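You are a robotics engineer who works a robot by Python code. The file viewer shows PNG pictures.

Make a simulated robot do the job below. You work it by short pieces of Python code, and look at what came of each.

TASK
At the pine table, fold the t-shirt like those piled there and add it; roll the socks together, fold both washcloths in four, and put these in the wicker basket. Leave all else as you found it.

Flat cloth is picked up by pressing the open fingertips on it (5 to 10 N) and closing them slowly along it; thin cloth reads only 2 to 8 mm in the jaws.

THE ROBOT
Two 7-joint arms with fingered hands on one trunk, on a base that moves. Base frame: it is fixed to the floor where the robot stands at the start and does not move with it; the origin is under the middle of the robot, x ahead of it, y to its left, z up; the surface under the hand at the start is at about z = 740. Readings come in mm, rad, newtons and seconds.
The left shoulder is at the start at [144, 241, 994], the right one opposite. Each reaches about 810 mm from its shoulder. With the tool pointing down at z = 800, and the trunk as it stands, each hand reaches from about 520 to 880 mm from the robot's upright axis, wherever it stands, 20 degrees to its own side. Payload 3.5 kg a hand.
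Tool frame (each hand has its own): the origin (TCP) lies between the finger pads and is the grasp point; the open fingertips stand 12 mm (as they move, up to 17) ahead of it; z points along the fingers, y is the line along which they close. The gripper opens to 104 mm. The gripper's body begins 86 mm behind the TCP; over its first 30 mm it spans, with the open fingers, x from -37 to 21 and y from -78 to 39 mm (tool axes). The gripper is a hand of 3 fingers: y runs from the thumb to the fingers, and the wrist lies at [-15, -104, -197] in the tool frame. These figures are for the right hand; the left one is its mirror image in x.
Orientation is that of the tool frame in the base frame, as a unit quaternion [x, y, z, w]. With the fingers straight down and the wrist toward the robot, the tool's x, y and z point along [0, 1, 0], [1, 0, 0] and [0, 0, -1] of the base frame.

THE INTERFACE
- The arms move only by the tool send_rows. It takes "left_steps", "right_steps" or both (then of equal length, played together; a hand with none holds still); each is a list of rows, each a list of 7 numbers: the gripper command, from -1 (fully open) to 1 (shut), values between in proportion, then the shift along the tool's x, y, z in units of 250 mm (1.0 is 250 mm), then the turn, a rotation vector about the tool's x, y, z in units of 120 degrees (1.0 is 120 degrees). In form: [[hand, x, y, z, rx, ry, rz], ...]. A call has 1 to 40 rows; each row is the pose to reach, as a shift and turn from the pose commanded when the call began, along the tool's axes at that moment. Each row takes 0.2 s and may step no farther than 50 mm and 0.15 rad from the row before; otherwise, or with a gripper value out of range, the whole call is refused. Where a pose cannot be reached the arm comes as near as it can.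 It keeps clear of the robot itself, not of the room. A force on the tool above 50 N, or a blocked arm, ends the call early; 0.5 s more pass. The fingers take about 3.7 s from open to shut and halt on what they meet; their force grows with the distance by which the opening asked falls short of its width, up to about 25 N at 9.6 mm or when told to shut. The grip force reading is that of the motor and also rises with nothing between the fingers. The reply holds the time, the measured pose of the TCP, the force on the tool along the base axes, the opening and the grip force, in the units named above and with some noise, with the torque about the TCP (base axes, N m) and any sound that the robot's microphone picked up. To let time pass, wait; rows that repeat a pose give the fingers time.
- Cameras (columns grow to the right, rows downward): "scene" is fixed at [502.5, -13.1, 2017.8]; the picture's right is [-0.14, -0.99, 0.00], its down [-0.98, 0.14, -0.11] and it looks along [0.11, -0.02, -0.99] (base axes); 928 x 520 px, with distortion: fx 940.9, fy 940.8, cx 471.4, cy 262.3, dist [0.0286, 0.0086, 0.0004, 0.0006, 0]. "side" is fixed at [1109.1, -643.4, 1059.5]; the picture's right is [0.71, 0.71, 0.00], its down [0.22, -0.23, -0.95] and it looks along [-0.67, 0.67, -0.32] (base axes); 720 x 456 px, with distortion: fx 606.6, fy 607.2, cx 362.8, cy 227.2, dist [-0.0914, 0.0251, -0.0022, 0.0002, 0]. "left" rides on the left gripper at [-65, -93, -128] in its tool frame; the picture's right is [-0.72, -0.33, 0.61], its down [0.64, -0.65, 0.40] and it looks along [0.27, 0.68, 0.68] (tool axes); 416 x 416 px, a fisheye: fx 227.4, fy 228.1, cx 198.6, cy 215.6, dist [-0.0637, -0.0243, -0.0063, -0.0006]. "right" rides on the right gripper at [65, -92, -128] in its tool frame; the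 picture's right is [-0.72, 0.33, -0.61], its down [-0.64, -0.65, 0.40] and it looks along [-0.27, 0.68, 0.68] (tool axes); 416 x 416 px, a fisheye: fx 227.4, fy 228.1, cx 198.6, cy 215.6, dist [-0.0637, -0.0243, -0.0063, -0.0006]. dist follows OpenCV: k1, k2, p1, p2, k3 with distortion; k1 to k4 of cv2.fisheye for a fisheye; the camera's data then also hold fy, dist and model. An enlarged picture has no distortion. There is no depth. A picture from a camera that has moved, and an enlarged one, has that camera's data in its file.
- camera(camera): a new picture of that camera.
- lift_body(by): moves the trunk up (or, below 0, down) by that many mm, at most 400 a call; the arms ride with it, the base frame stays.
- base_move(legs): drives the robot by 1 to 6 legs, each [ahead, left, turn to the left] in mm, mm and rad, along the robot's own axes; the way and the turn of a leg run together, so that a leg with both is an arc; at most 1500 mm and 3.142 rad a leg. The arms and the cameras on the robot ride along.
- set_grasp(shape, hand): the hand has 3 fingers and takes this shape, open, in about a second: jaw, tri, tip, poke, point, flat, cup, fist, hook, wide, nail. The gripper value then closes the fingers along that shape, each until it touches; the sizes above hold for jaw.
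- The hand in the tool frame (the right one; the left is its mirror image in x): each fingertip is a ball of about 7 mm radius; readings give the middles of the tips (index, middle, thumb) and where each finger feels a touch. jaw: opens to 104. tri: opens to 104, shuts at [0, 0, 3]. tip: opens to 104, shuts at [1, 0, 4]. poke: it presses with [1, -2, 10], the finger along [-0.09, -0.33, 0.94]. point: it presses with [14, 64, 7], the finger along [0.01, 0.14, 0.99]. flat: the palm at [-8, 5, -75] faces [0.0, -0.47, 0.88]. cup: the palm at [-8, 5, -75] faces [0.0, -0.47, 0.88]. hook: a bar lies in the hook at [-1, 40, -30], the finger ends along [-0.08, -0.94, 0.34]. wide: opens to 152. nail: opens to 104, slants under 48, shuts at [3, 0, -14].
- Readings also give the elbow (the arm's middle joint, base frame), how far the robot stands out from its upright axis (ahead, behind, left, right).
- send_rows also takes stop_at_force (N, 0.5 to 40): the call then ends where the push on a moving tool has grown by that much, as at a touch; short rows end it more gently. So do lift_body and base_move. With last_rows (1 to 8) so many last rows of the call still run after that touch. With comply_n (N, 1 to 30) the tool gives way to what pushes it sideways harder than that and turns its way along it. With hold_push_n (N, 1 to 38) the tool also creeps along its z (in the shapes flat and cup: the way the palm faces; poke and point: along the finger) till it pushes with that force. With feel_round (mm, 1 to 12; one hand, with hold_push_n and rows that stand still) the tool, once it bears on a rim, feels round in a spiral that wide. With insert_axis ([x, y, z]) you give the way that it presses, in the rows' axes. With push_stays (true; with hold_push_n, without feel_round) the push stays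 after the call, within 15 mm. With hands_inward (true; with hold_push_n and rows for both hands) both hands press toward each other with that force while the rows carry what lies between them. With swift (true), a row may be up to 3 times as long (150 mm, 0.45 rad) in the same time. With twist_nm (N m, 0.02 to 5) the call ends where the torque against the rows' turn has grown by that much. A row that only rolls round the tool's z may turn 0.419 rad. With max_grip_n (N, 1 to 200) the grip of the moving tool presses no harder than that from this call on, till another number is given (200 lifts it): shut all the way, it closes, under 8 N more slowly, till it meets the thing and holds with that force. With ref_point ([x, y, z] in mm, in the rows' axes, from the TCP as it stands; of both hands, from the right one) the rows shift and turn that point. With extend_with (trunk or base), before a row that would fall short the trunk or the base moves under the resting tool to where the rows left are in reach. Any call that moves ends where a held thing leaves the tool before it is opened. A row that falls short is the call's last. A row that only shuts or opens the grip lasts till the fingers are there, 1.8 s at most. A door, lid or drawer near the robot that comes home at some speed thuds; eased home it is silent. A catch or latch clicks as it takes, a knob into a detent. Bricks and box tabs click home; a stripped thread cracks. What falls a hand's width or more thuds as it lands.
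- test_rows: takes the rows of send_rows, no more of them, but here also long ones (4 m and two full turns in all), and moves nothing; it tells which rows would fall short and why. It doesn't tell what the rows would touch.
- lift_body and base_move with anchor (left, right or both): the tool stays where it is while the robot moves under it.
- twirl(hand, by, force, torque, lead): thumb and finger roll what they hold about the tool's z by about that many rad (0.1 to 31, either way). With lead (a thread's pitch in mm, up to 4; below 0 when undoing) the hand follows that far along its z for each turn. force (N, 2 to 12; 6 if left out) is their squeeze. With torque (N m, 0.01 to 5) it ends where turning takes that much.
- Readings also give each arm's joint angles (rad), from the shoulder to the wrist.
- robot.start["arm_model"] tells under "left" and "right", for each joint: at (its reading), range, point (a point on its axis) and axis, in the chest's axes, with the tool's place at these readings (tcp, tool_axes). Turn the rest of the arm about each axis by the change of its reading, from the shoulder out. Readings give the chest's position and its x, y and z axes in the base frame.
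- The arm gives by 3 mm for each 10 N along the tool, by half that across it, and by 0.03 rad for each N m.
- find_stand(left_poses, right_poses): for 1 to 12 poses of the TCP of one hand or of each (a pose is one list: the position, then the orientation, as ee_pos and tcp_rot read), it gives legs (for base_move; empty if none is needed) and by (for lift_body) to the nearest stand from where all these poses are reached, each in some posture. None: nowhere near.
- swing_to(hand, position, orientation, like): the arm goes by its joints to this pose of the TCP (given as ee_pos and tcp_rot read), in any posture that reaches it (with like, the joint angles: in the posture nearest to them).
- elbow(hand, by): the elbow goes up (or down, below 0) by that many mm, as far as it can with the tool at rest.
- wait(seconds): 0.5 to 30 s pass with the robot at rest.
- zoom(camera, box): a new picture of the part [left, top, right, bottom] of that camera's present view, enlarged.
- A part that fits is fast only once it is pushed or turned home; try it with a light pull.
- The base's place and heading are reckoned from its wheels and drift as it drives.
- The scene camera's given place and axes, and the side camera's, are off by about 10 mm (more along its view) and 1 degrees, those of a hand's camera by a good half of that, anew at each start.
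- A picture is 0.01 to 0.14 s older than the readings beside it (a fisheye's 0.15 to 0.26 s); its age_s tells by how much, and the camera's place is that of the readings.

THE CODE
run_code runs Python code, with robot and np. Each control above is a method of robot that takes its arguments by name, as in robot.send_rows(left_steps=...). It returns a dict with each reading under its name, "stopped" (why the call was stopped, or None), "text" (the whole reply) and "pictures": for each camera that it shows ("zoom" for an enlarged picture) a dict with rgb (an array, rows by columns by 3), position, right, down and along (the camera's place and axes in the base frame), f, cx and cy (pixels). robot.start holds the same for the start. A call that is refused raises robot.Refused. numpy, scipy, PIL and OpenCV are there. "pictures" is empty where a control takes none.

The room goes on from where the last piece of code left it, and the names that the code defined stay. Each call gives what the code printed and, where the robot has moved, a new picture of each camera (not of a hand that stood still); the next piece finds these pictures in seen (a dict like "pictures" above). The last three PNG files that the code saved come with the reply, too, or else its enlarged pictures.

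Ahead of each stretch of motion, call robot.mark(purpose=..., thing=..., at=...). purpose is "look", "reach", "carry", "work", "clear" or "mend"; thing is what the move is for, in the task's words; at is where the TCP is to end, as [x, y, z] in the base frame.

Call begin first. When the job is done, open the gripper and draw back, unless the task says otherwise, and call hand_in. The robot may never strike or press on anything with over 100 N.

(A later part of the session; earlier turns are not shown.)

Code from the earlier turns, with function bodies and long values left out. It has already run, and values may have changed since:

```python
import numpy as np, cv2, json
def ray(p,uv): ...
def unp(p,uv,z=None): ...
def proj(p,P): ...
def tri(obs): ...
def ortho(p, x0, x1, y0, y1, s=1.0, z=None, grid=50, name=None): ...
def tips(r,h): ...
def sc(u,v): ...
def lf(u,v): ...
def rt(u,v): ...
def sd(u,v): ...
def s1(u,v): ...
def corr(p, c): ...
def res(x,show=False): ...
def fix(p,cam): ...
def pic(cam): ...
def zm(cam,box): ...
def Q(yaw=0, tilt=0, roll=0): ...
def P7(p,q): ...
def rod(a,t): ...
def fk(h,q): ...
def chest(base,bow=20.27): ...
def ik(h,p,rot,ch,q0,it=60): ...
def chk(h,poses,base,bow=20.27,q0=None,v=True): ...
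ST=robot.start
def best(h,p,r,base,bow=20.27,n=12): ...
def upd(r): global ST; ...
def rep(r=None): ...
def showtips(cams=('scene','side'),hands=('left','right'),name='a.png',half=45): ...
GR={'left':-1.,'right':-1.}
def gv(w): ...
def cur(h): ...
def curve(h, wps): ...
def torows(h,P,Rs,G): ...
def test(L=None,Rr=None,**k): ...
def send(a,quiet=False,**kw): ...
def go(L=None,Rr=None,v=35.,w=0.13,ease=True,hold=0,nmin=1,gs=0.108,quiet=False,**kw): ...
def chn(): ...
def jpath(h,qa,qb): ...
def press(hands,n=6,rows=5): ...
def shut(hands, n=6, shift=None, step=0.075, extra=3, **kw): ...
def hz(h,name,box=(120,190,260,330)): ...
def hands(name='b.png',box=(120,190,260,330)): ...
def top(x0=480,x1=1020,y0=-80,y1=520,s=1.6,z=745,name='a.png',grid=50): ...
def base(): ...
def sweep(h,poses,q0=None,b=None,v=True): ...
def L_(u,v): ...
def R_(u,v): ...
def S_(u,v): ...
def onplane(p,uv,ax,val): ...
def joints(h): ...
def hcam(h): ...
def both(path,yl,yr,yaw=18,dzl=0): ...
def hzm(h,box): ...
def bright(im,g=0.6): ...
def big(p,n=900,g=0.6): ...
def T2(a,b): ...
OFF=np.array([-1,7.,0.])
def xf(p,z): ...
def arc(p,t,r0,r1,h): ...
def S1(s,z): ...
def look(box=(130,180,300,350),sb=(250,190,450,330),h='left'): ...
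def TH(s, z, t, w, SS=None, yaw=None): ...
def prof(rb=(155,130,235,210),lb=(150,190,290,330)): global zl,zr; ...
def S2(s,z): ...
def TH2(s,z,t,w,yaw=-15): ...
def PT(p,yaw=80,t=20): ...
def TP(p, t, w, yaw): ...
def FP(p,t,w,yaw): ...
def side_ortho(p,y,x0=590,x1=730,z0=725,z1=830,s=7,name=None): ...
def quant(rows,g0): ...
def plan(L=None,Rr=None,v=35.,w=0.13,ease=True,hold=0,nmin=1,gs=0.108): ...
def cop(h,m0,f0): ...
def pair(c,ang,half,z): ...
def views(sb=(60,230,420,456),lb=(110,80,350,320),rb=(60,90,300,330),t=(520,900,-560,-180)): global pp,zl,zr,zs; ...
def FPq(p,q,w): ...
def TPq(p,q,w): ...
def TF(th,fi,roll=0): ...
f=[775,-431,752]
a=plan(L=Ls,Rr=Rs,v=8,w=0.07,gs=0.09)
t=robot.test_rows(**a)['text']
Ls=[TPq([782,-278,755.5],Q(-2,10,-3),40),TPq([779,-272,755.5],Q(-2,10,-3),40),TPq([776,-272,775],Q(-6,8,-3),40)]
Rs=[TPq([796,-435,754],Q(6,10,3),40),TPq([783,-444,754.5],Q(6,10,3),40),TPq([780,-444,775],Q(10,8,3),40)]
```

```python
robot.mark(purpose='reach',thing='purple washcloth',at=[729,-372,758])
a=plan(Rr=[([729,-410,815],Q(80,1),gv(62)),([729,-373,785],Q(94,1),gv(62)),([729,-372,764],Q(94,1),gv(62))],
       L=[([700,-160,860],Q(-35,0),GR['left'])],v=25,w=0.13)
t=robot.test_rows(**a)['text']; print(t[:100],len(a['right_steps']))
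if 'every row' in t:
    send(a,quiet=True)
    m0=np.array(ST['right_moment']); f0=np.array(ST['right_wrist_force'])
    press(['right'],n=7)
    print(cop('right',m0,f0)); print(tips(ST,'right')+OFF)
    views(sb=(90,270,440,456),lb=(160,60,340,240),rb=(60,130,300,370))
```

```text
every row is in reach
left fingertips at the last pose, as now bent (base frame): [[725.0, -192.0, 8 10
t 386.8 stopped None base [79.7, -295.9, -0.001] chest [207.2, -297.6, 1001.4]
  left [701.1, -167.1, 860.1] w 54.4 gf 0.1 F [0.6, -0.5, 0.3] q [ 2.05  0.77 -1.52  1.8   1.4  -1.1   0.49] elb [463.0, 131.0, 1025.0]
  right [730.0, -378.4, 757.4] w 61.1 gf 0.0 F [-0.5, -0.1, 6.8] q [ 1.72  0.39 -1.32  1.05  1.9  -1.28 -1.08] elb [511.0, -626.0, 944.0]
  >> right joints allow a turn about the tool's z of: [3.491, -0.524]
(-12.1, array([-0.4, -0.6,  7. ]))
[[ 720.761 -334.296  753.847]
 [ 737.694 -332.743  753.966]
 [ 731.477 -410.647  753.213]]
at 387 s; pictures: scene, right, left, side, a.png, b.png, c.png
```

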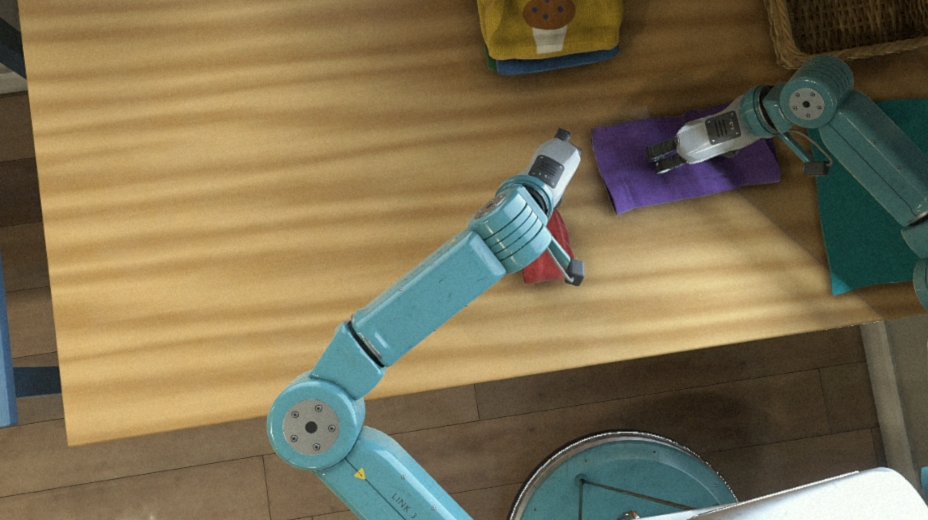

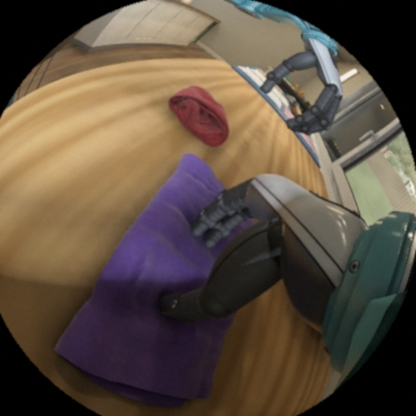

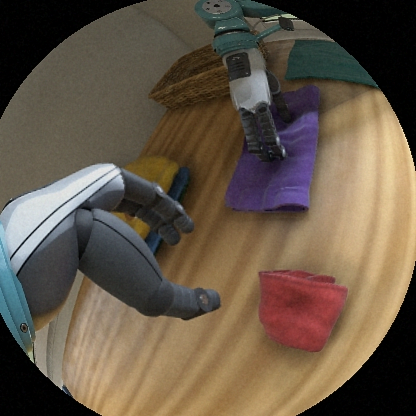

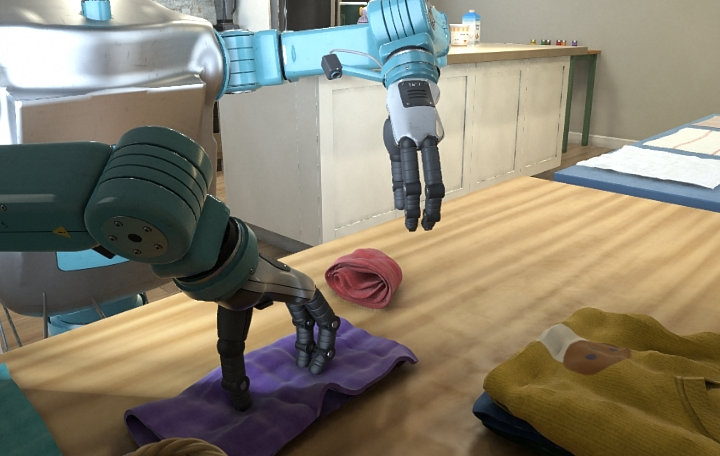

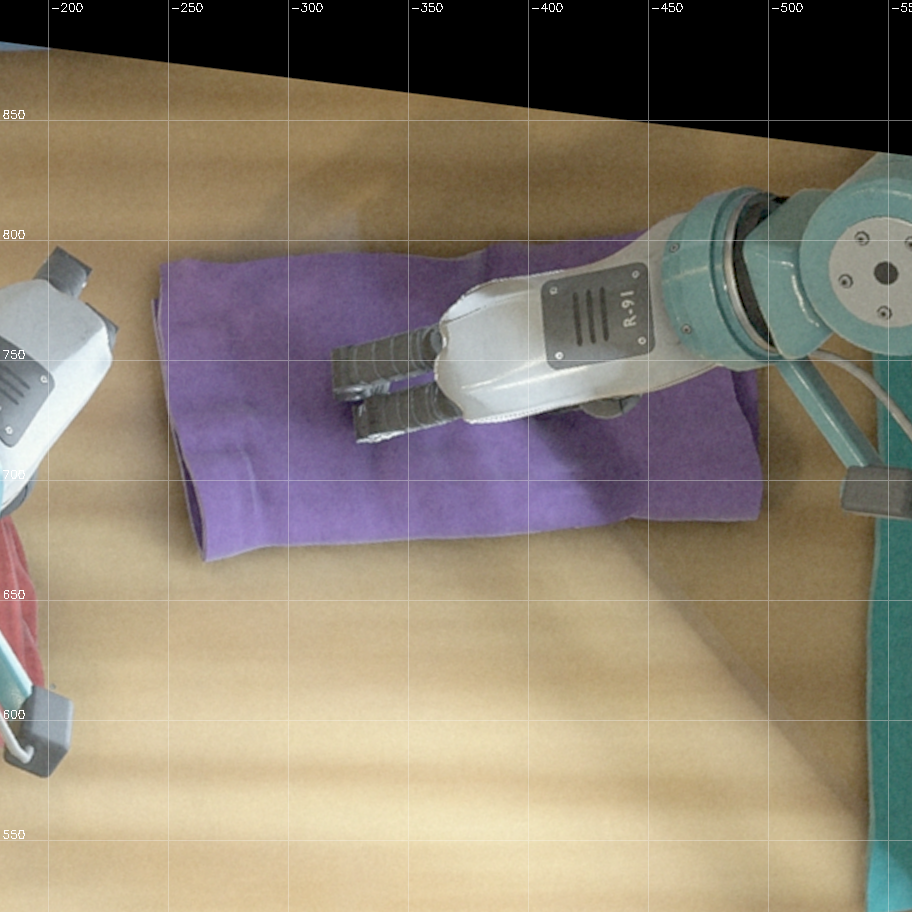

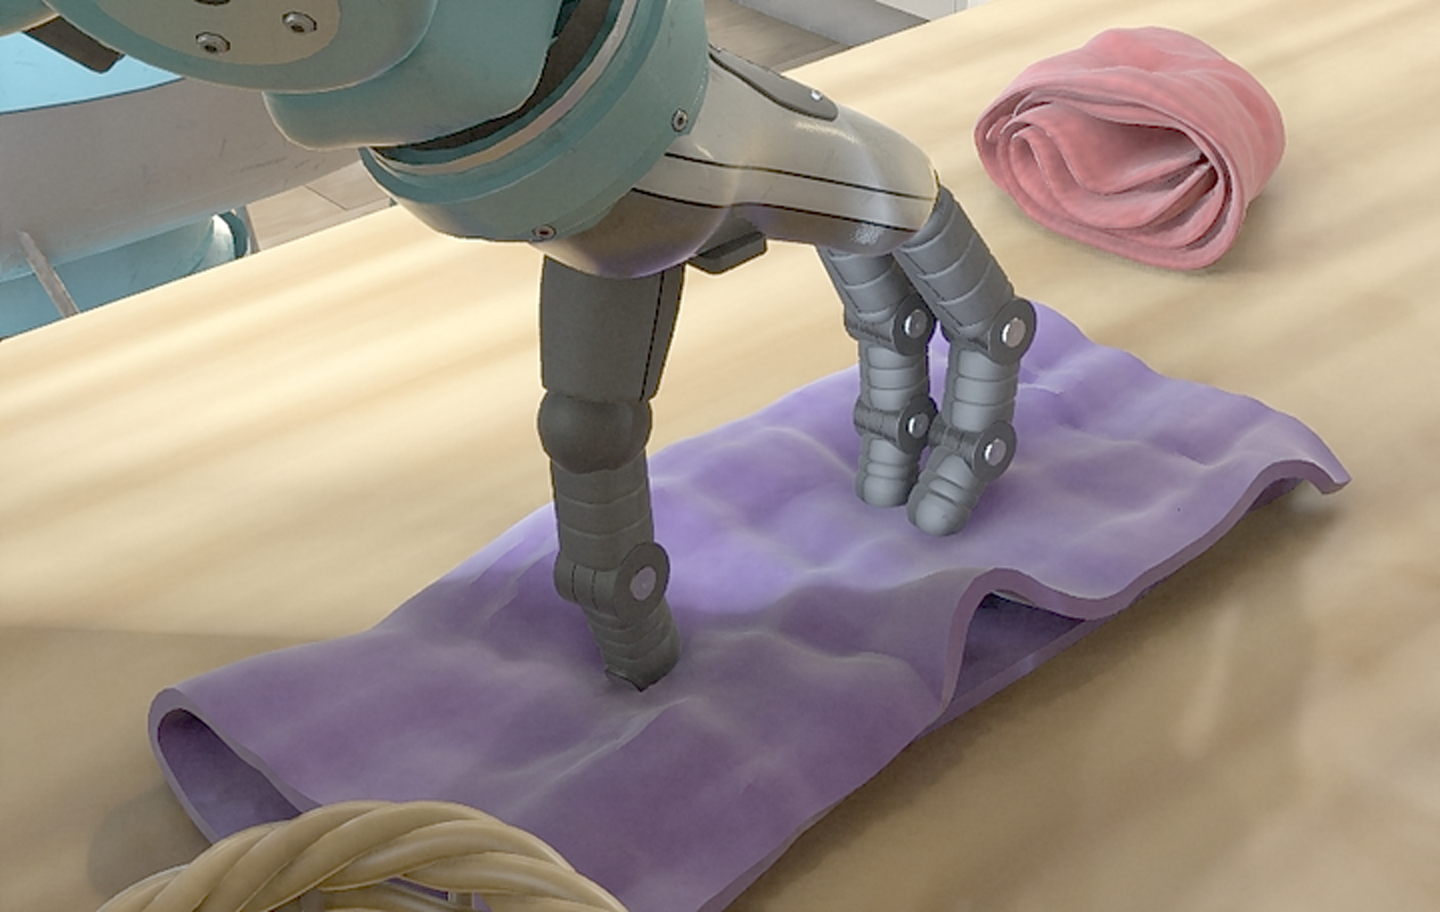

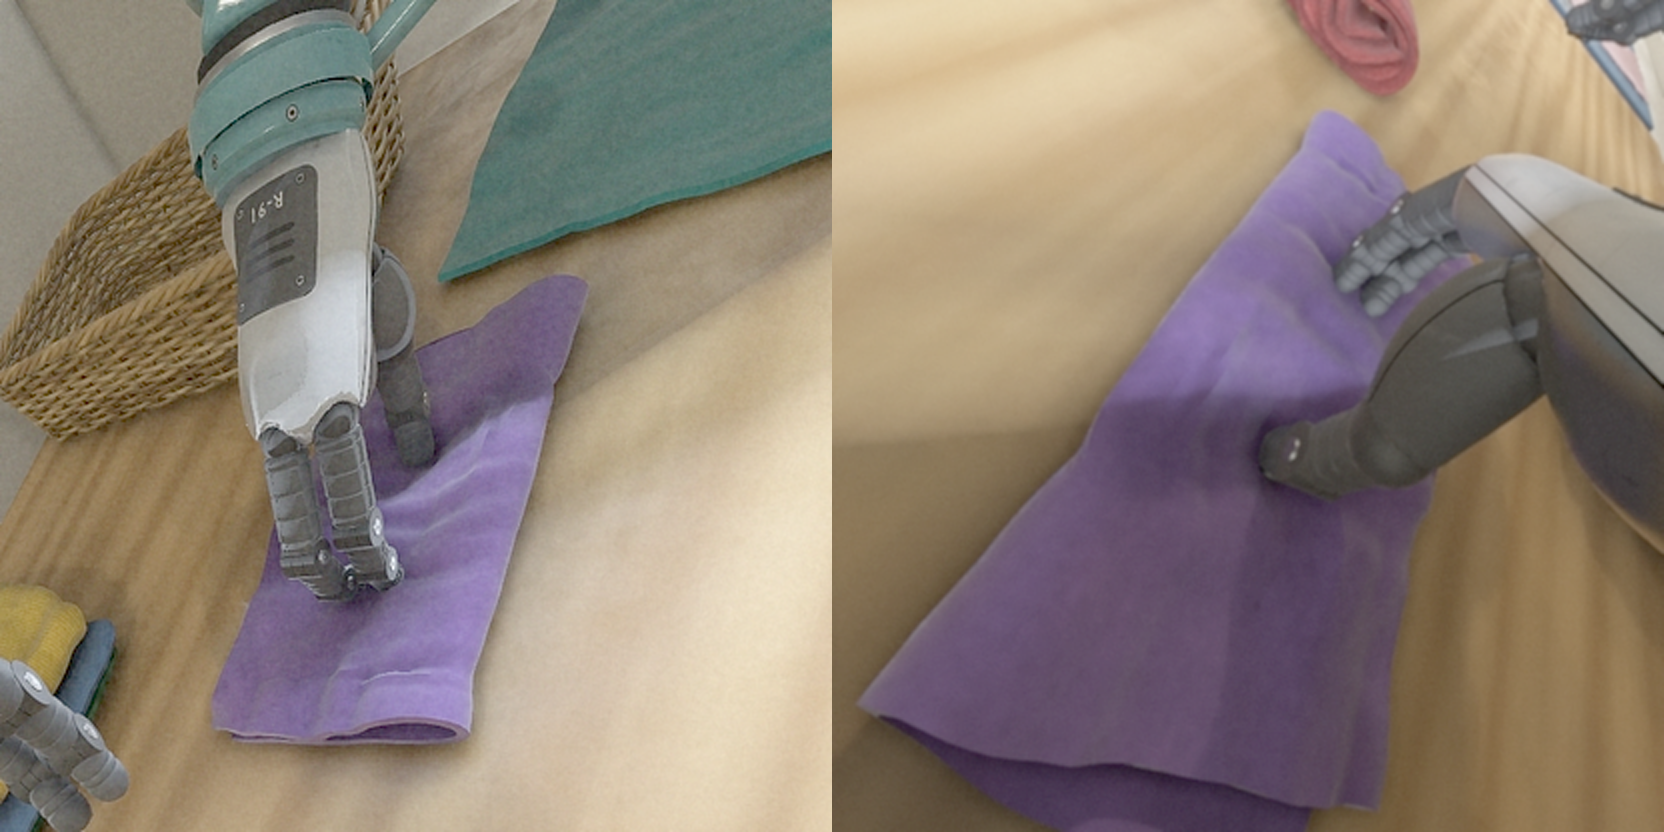

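```python
shut(['right'],n=7,extra=4,step=0.07,max_grip_n=16)
print(tips(ST,'right')+OFF)
views(sb=(90,270,440,456),lb=(160,60,340,240),rb=(60,130,300,370))
```

```text
t 392.7 stopped None base [79.7, -295.9, -0.001] chest [207.1, -297.5, 1001.3]
  left [701.0, -167.0, 860.4] w 54.4 gf 0.1 F [0.3, -0.4, 0.4] q [ 2.05  0.77 -1.52  1.8   1.4  -1.1   0.49] elb [463.0, 131.0, 1025.0]
  right [730.2, -377.8, 756.6] w 12.8 gf 15.8 F [0.1, 1.7, 7.5] q [ 1.72  0.39 -1.32  1.04  1.9  -1.28 -1.09] elb [511.0, -626.0, 942.0]
  >> right joints allow a turn about the tool's z of: [3.491, -0.524]
[[ 722.32  -358.049  753.336]
 [ 739.52  -355.996  754.175]
 [ 728.984 -379.359  753.577]]
at 393 s; pictures: scene, right, side, a.png, b.png, c.png
```

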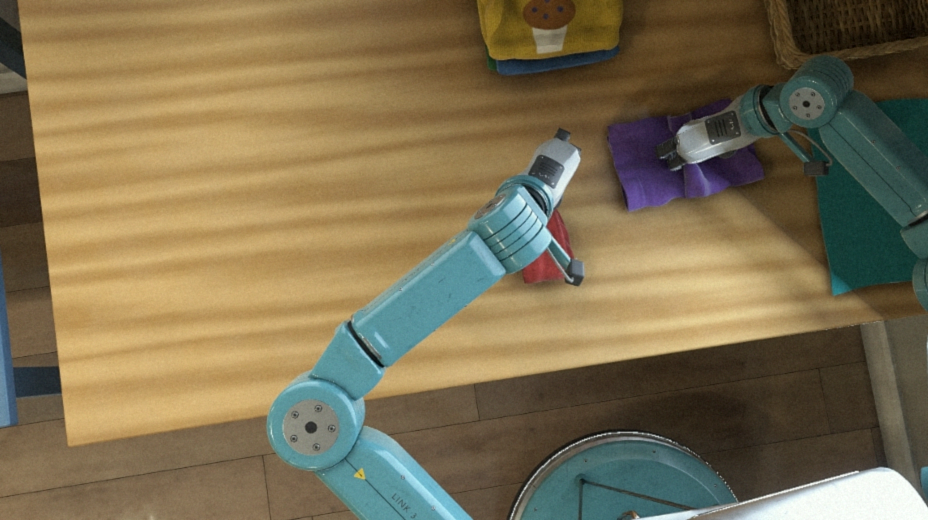

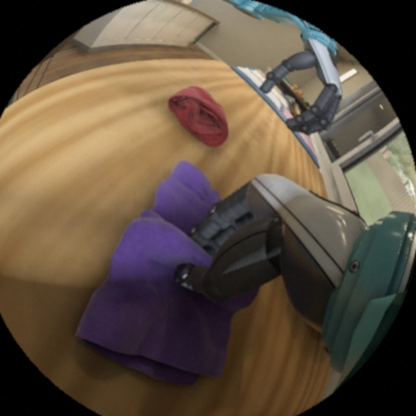

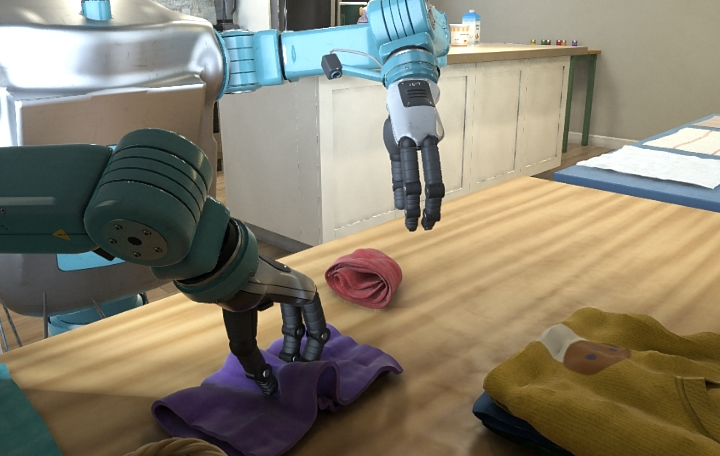

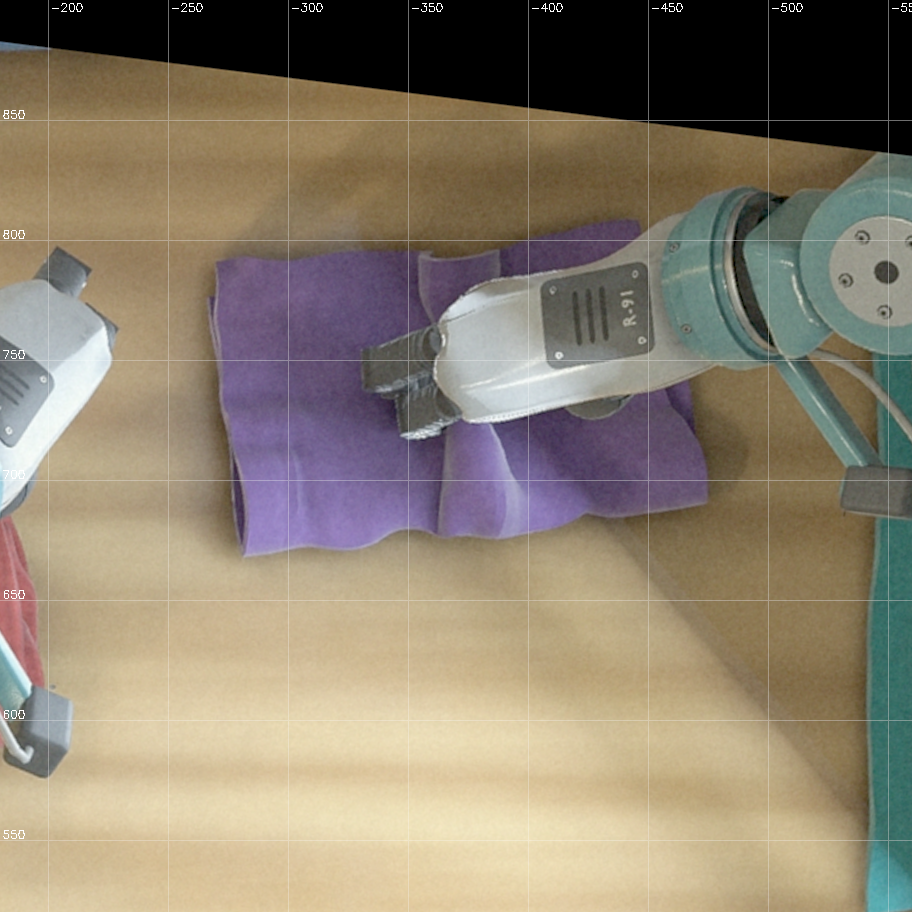

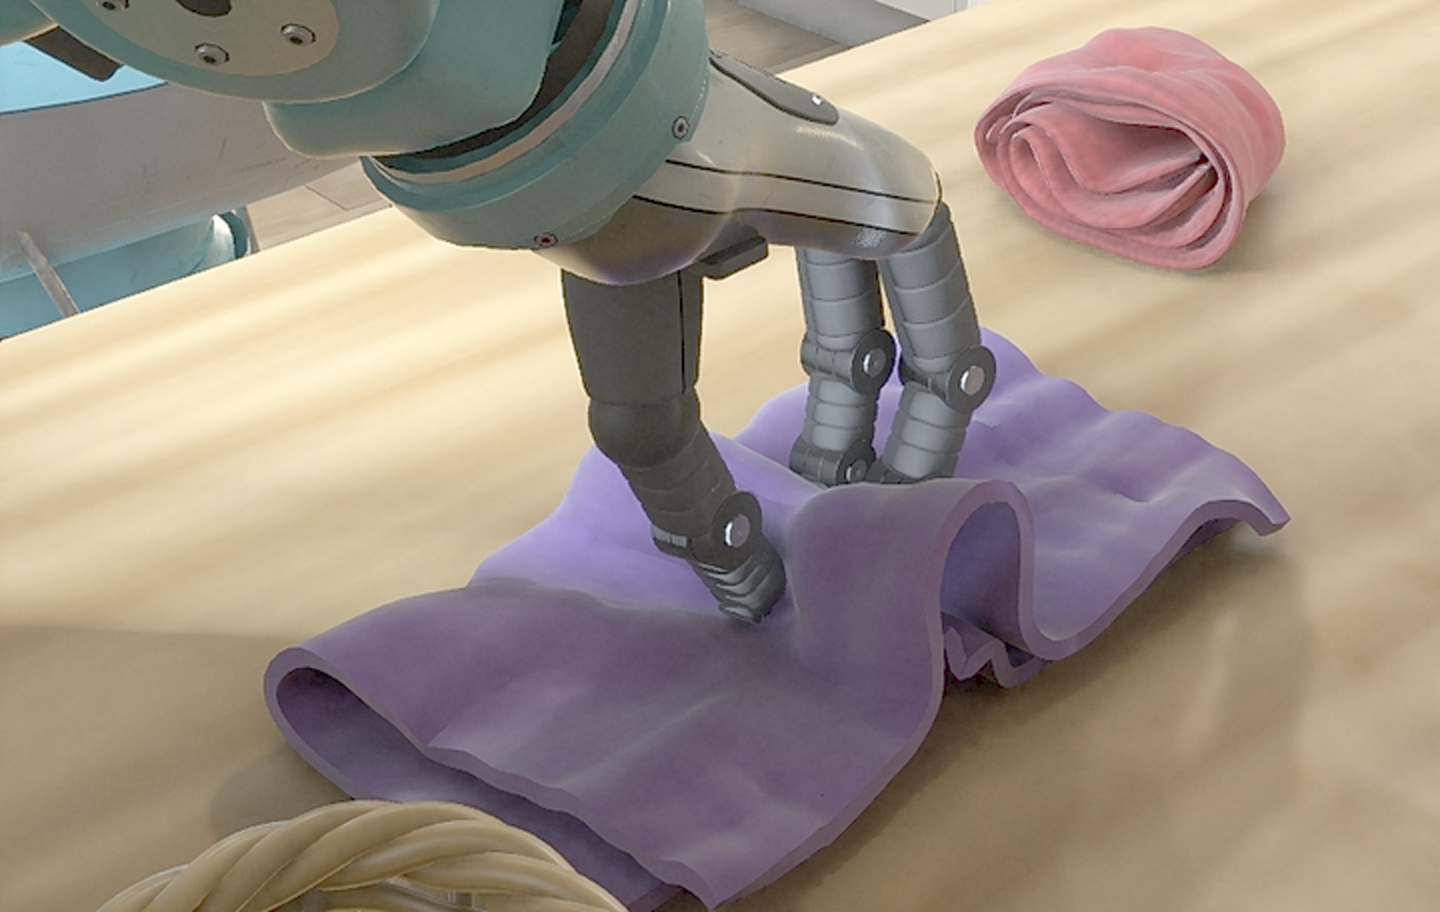

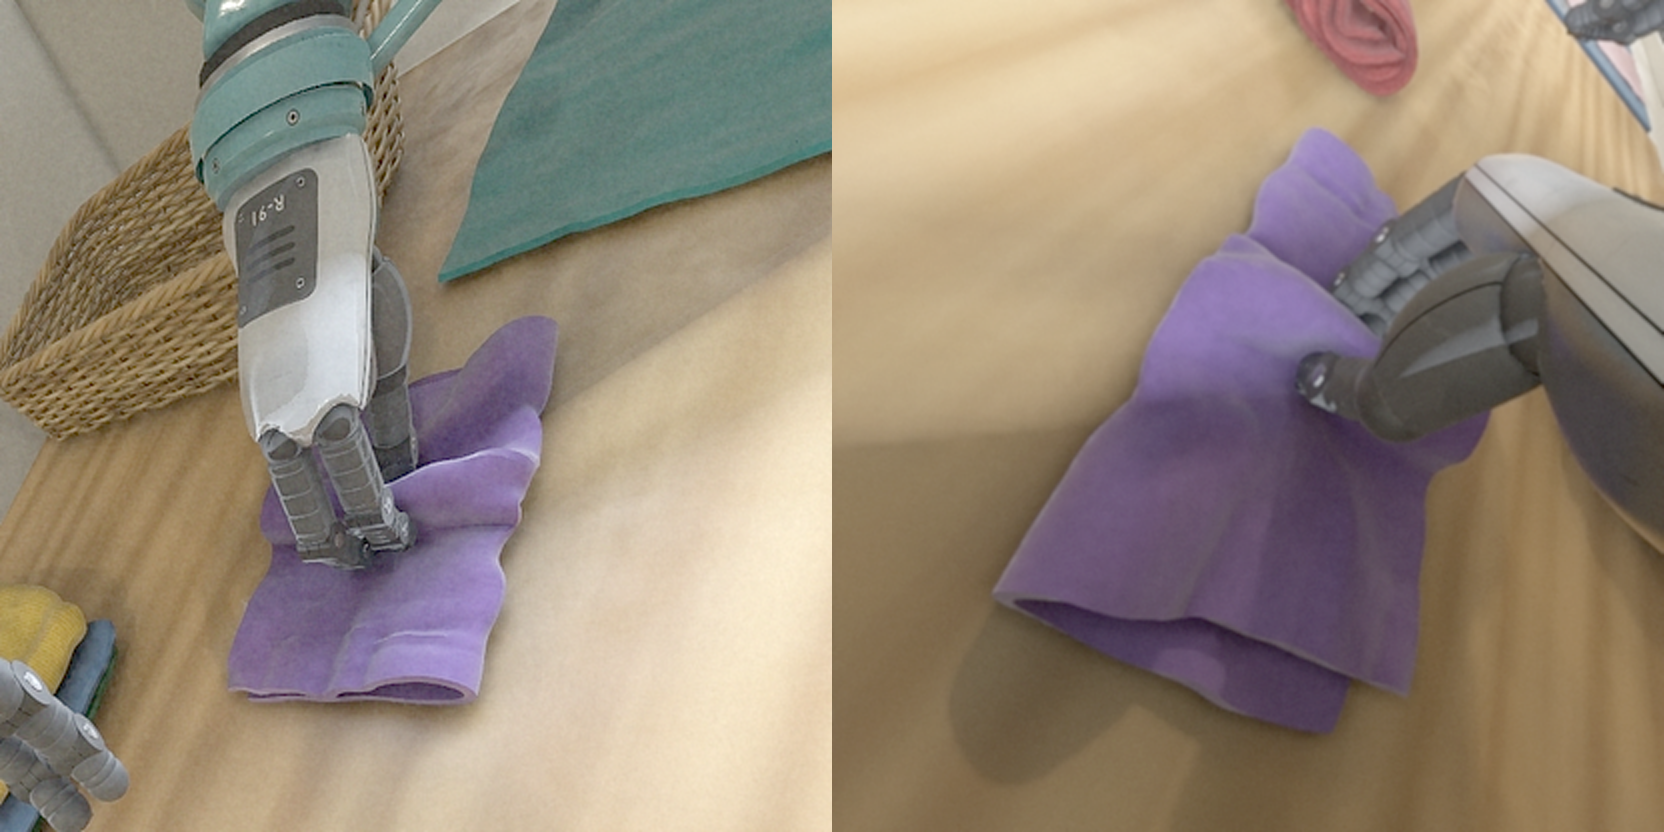

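```python
robot.mark(purpose='work',thing='purple washcloth',at=[729,-350,765])
go(Rr=[([729,-371,790],Q(94,1),1)],v=8)
print(tips(ST,'right')+OFF)
views(sb=(140,300,400,456),lb=(180,100,330,250),rb=(60,130,300,370))
```

```text
t 394.4 stopped None base [79.7, -295.9, -0.001] chest [207.7, -297.6, 1001.2]
  left [701.5, -167.1, 860.2] w 54.4 gf 0.1 F [0.5, -0.7, 0.1] q [ 2.05  0.77 -1.52  1.8   1.4  -1.1   0.49] elb [463.0, 131.0, 1025.0]
  right [730.2, -379.1, 786.0] w 11.8 gf 16.1 F [-0.1, 0.2, -1.0] q [ 1.77  0.39 -1.3   1.06  1.9  -1.33 -1.03] elb [513.0, -627.0, 957.0]
  >> right joints allow a turn about the tool's z of: [3.491, -0.524]
[[ 721.218 -358.847  781.538]
 [ 739.832 -358.367  783.063]
 [ 728.94  -380.711  783.133]]
at 394 s; pictures: scene, right, side, a.png, b.png, c.png
```

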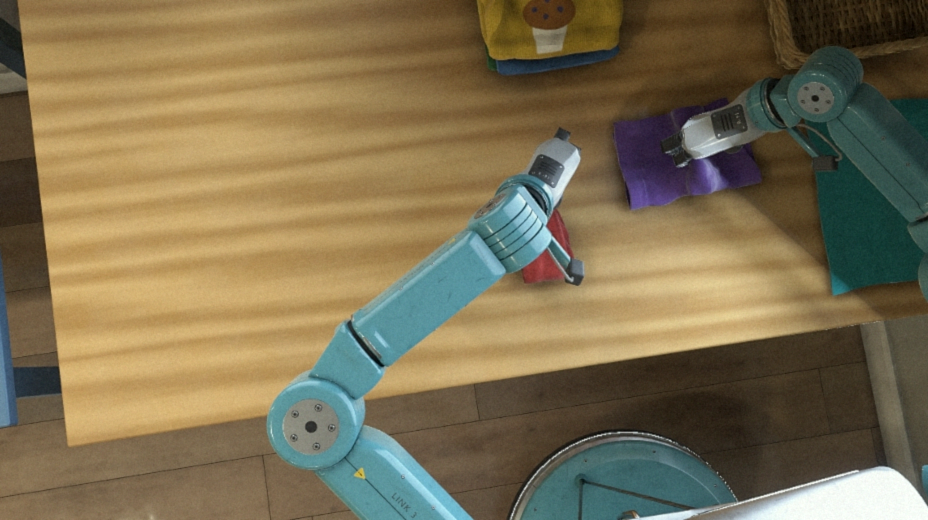

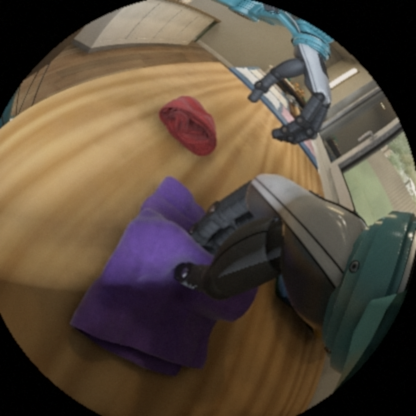

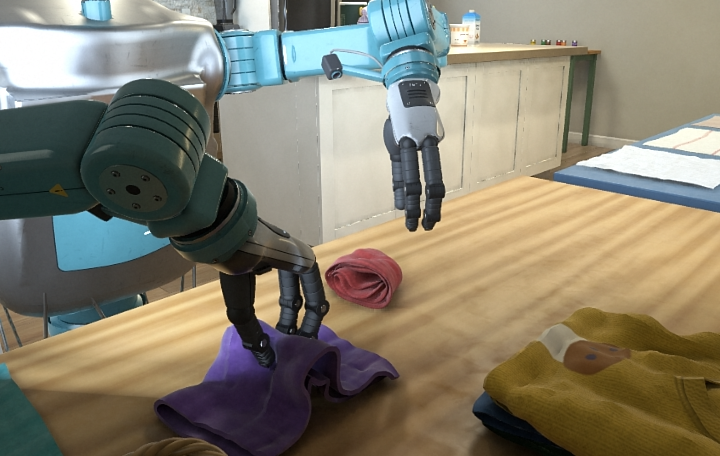

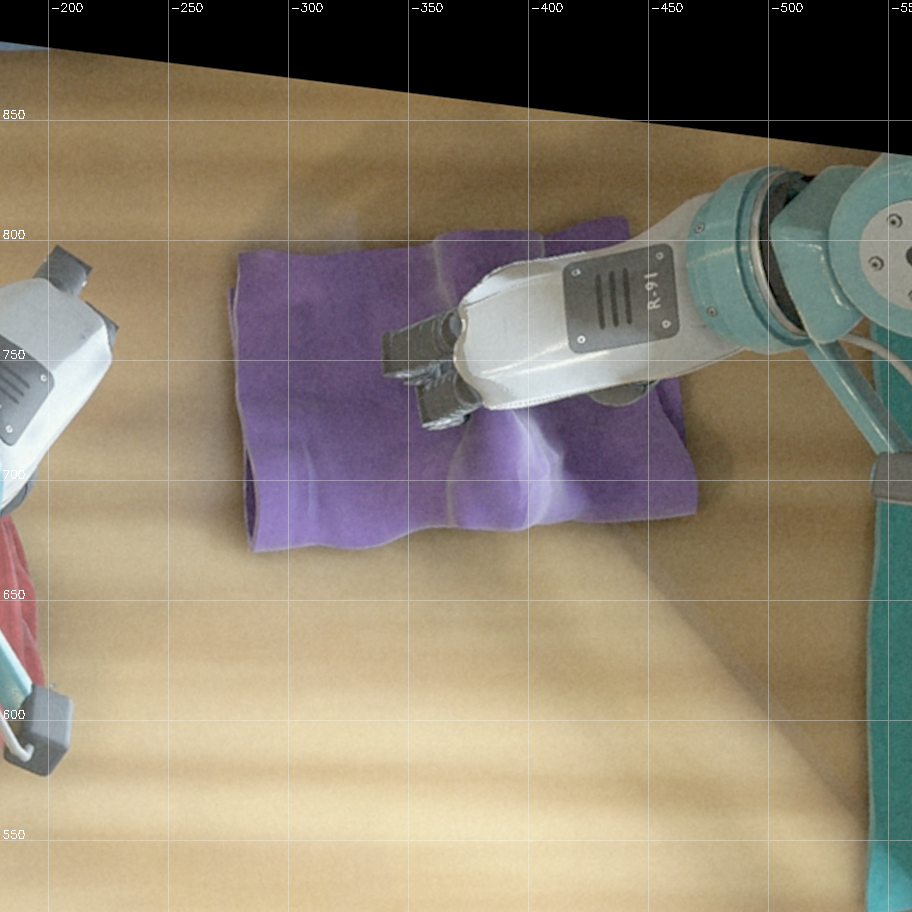

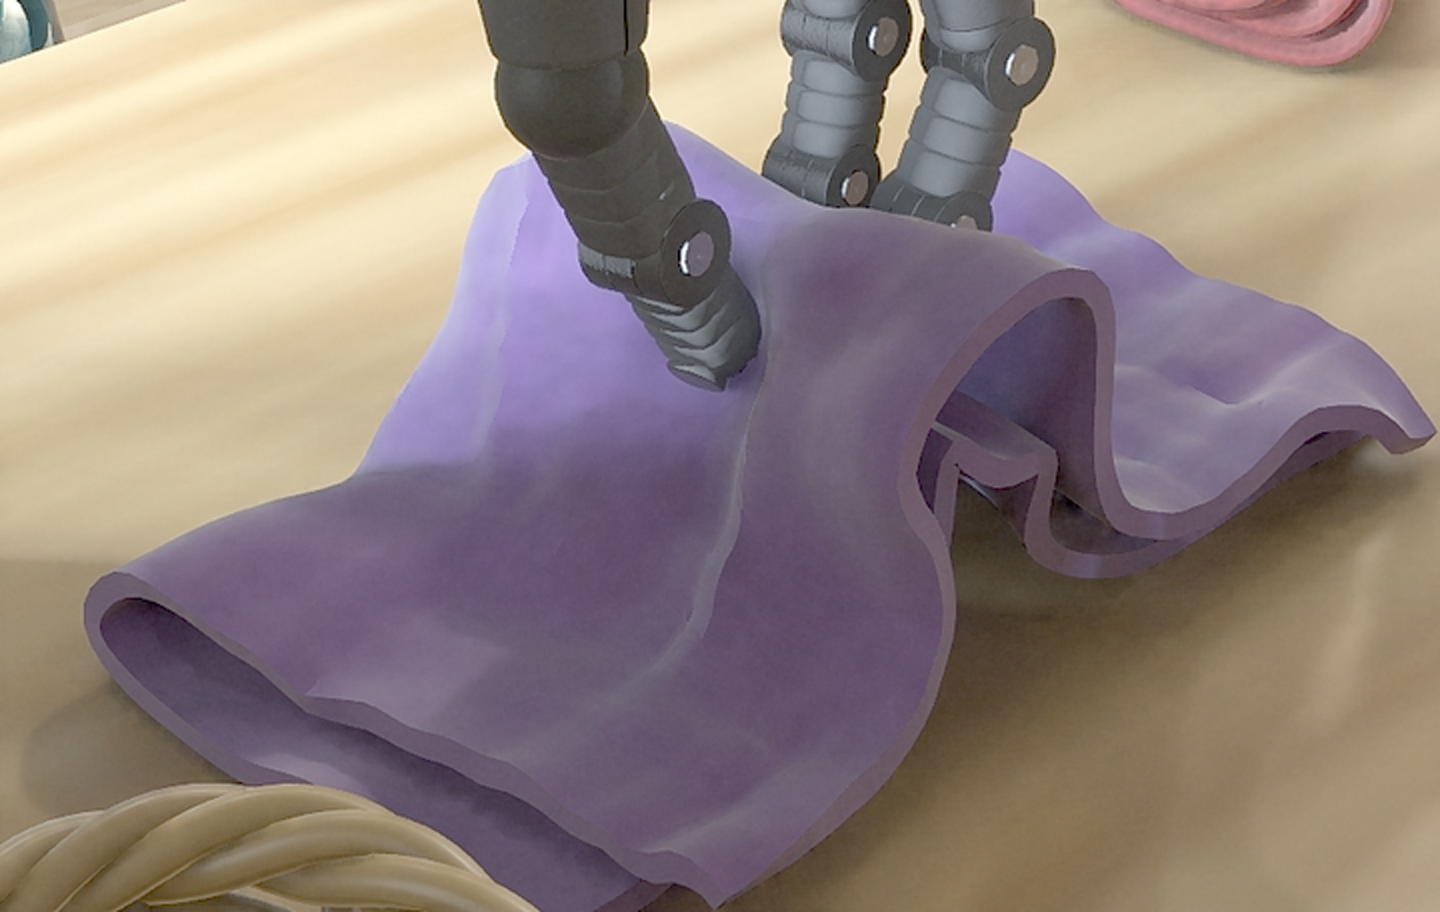

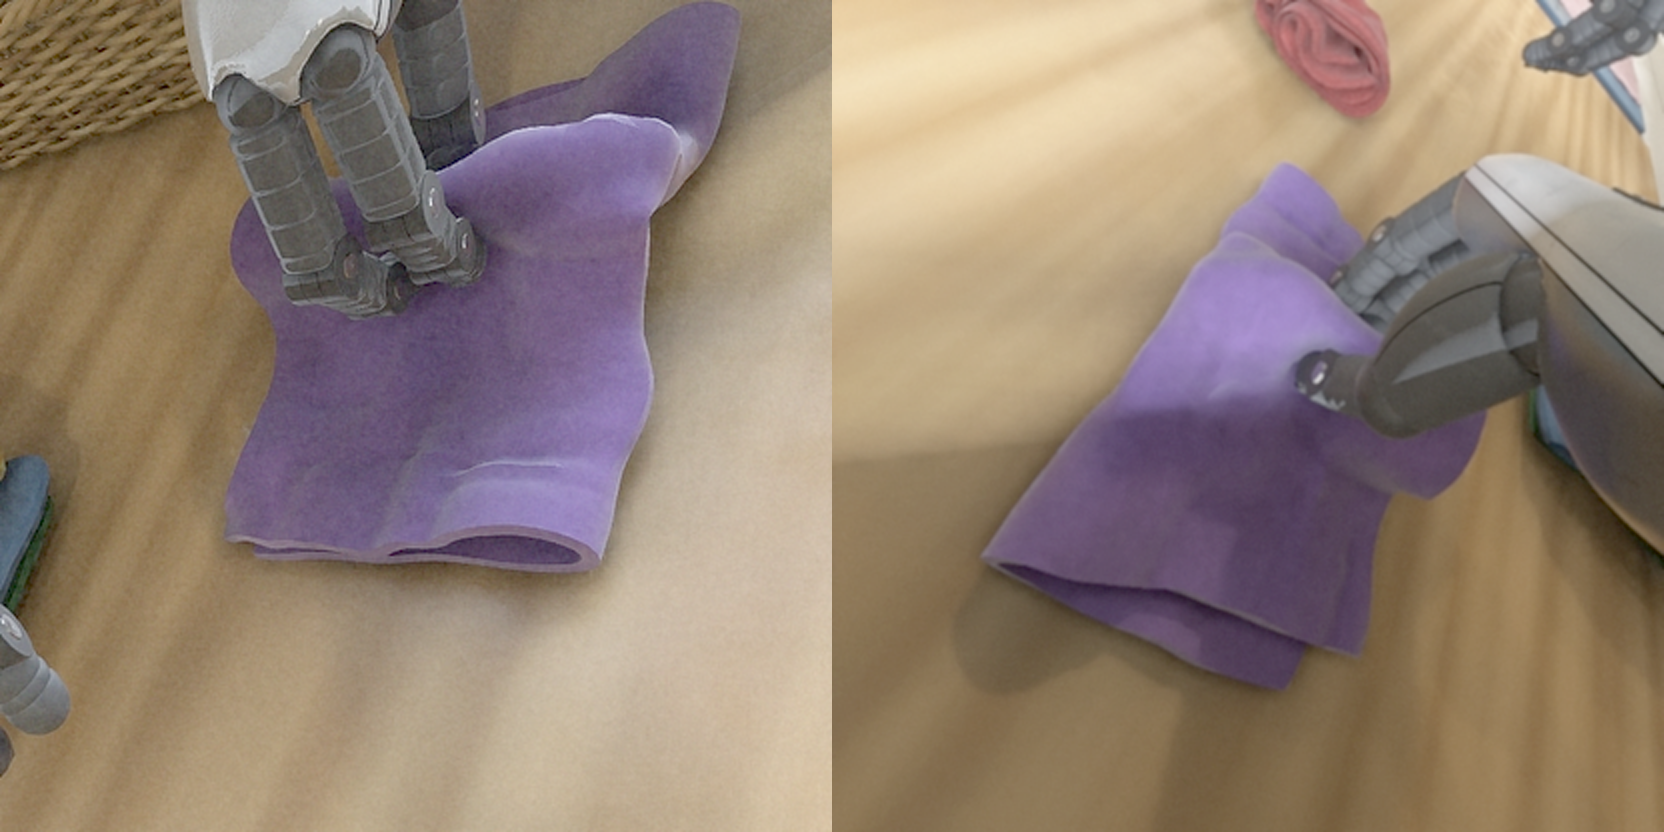

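```python
a=plan(Rr=[([729,-368,830],Q(93,1),1),([732,-345,868],Q(92,1),1),([735,-300,872],Q(91,1),1)],L=[([660,-110,880],Q(-30,0),GR['left'])],v=14,hold=1)
t=robot.test_rows(**a)['text']; print(t[:100],len(a['right_steps']))
if 'every row' in t:
    send(a); print(tips(ST,'right')+OFF)
    views(sb=(170,210,480,406),lb=(170,90,330,250),rb=(60,130,300,370))
```

```text
every row is in reach
left fingertips at the last pose, as now bent (base frame): [[687.0, -140.0, 8 13
t 397.3 stopped None base [79.7, -295.9, -0.001] chest [207.8, -297.6, 1001.0]
  left [661.0, -117.7, 880.0] w 54.4 gf 0.1 F [0.5, -1.0, -0.2] q [ 2.11  0.96 -1.52  2.    1.42 -1.16  0.58] elb [419.0, 174.0, 1032.0]
  right [735.3, -306.7, 872.4] w 11.8 gf 16.0 F [-0.1, 0.1, -1.3] q [ 1.94  0.18 -1.28  0.91  1.91 -1.39 -0.88] elb [527.0, -567.0, 1007.0]
  >> left joints allow a turn about the tool's z of: [2.967, -2.967] | right joints allow a turn about the tool's z of: [2.967, -0.349]
[[ 727.212 -288.02   869.602]
 [ 745.478 -286.381  869.588]
 [ 733.7   -308.271  869.464]]
at 399 s; pictures: scene, right, left, side, a.png, b.png, c.png
```

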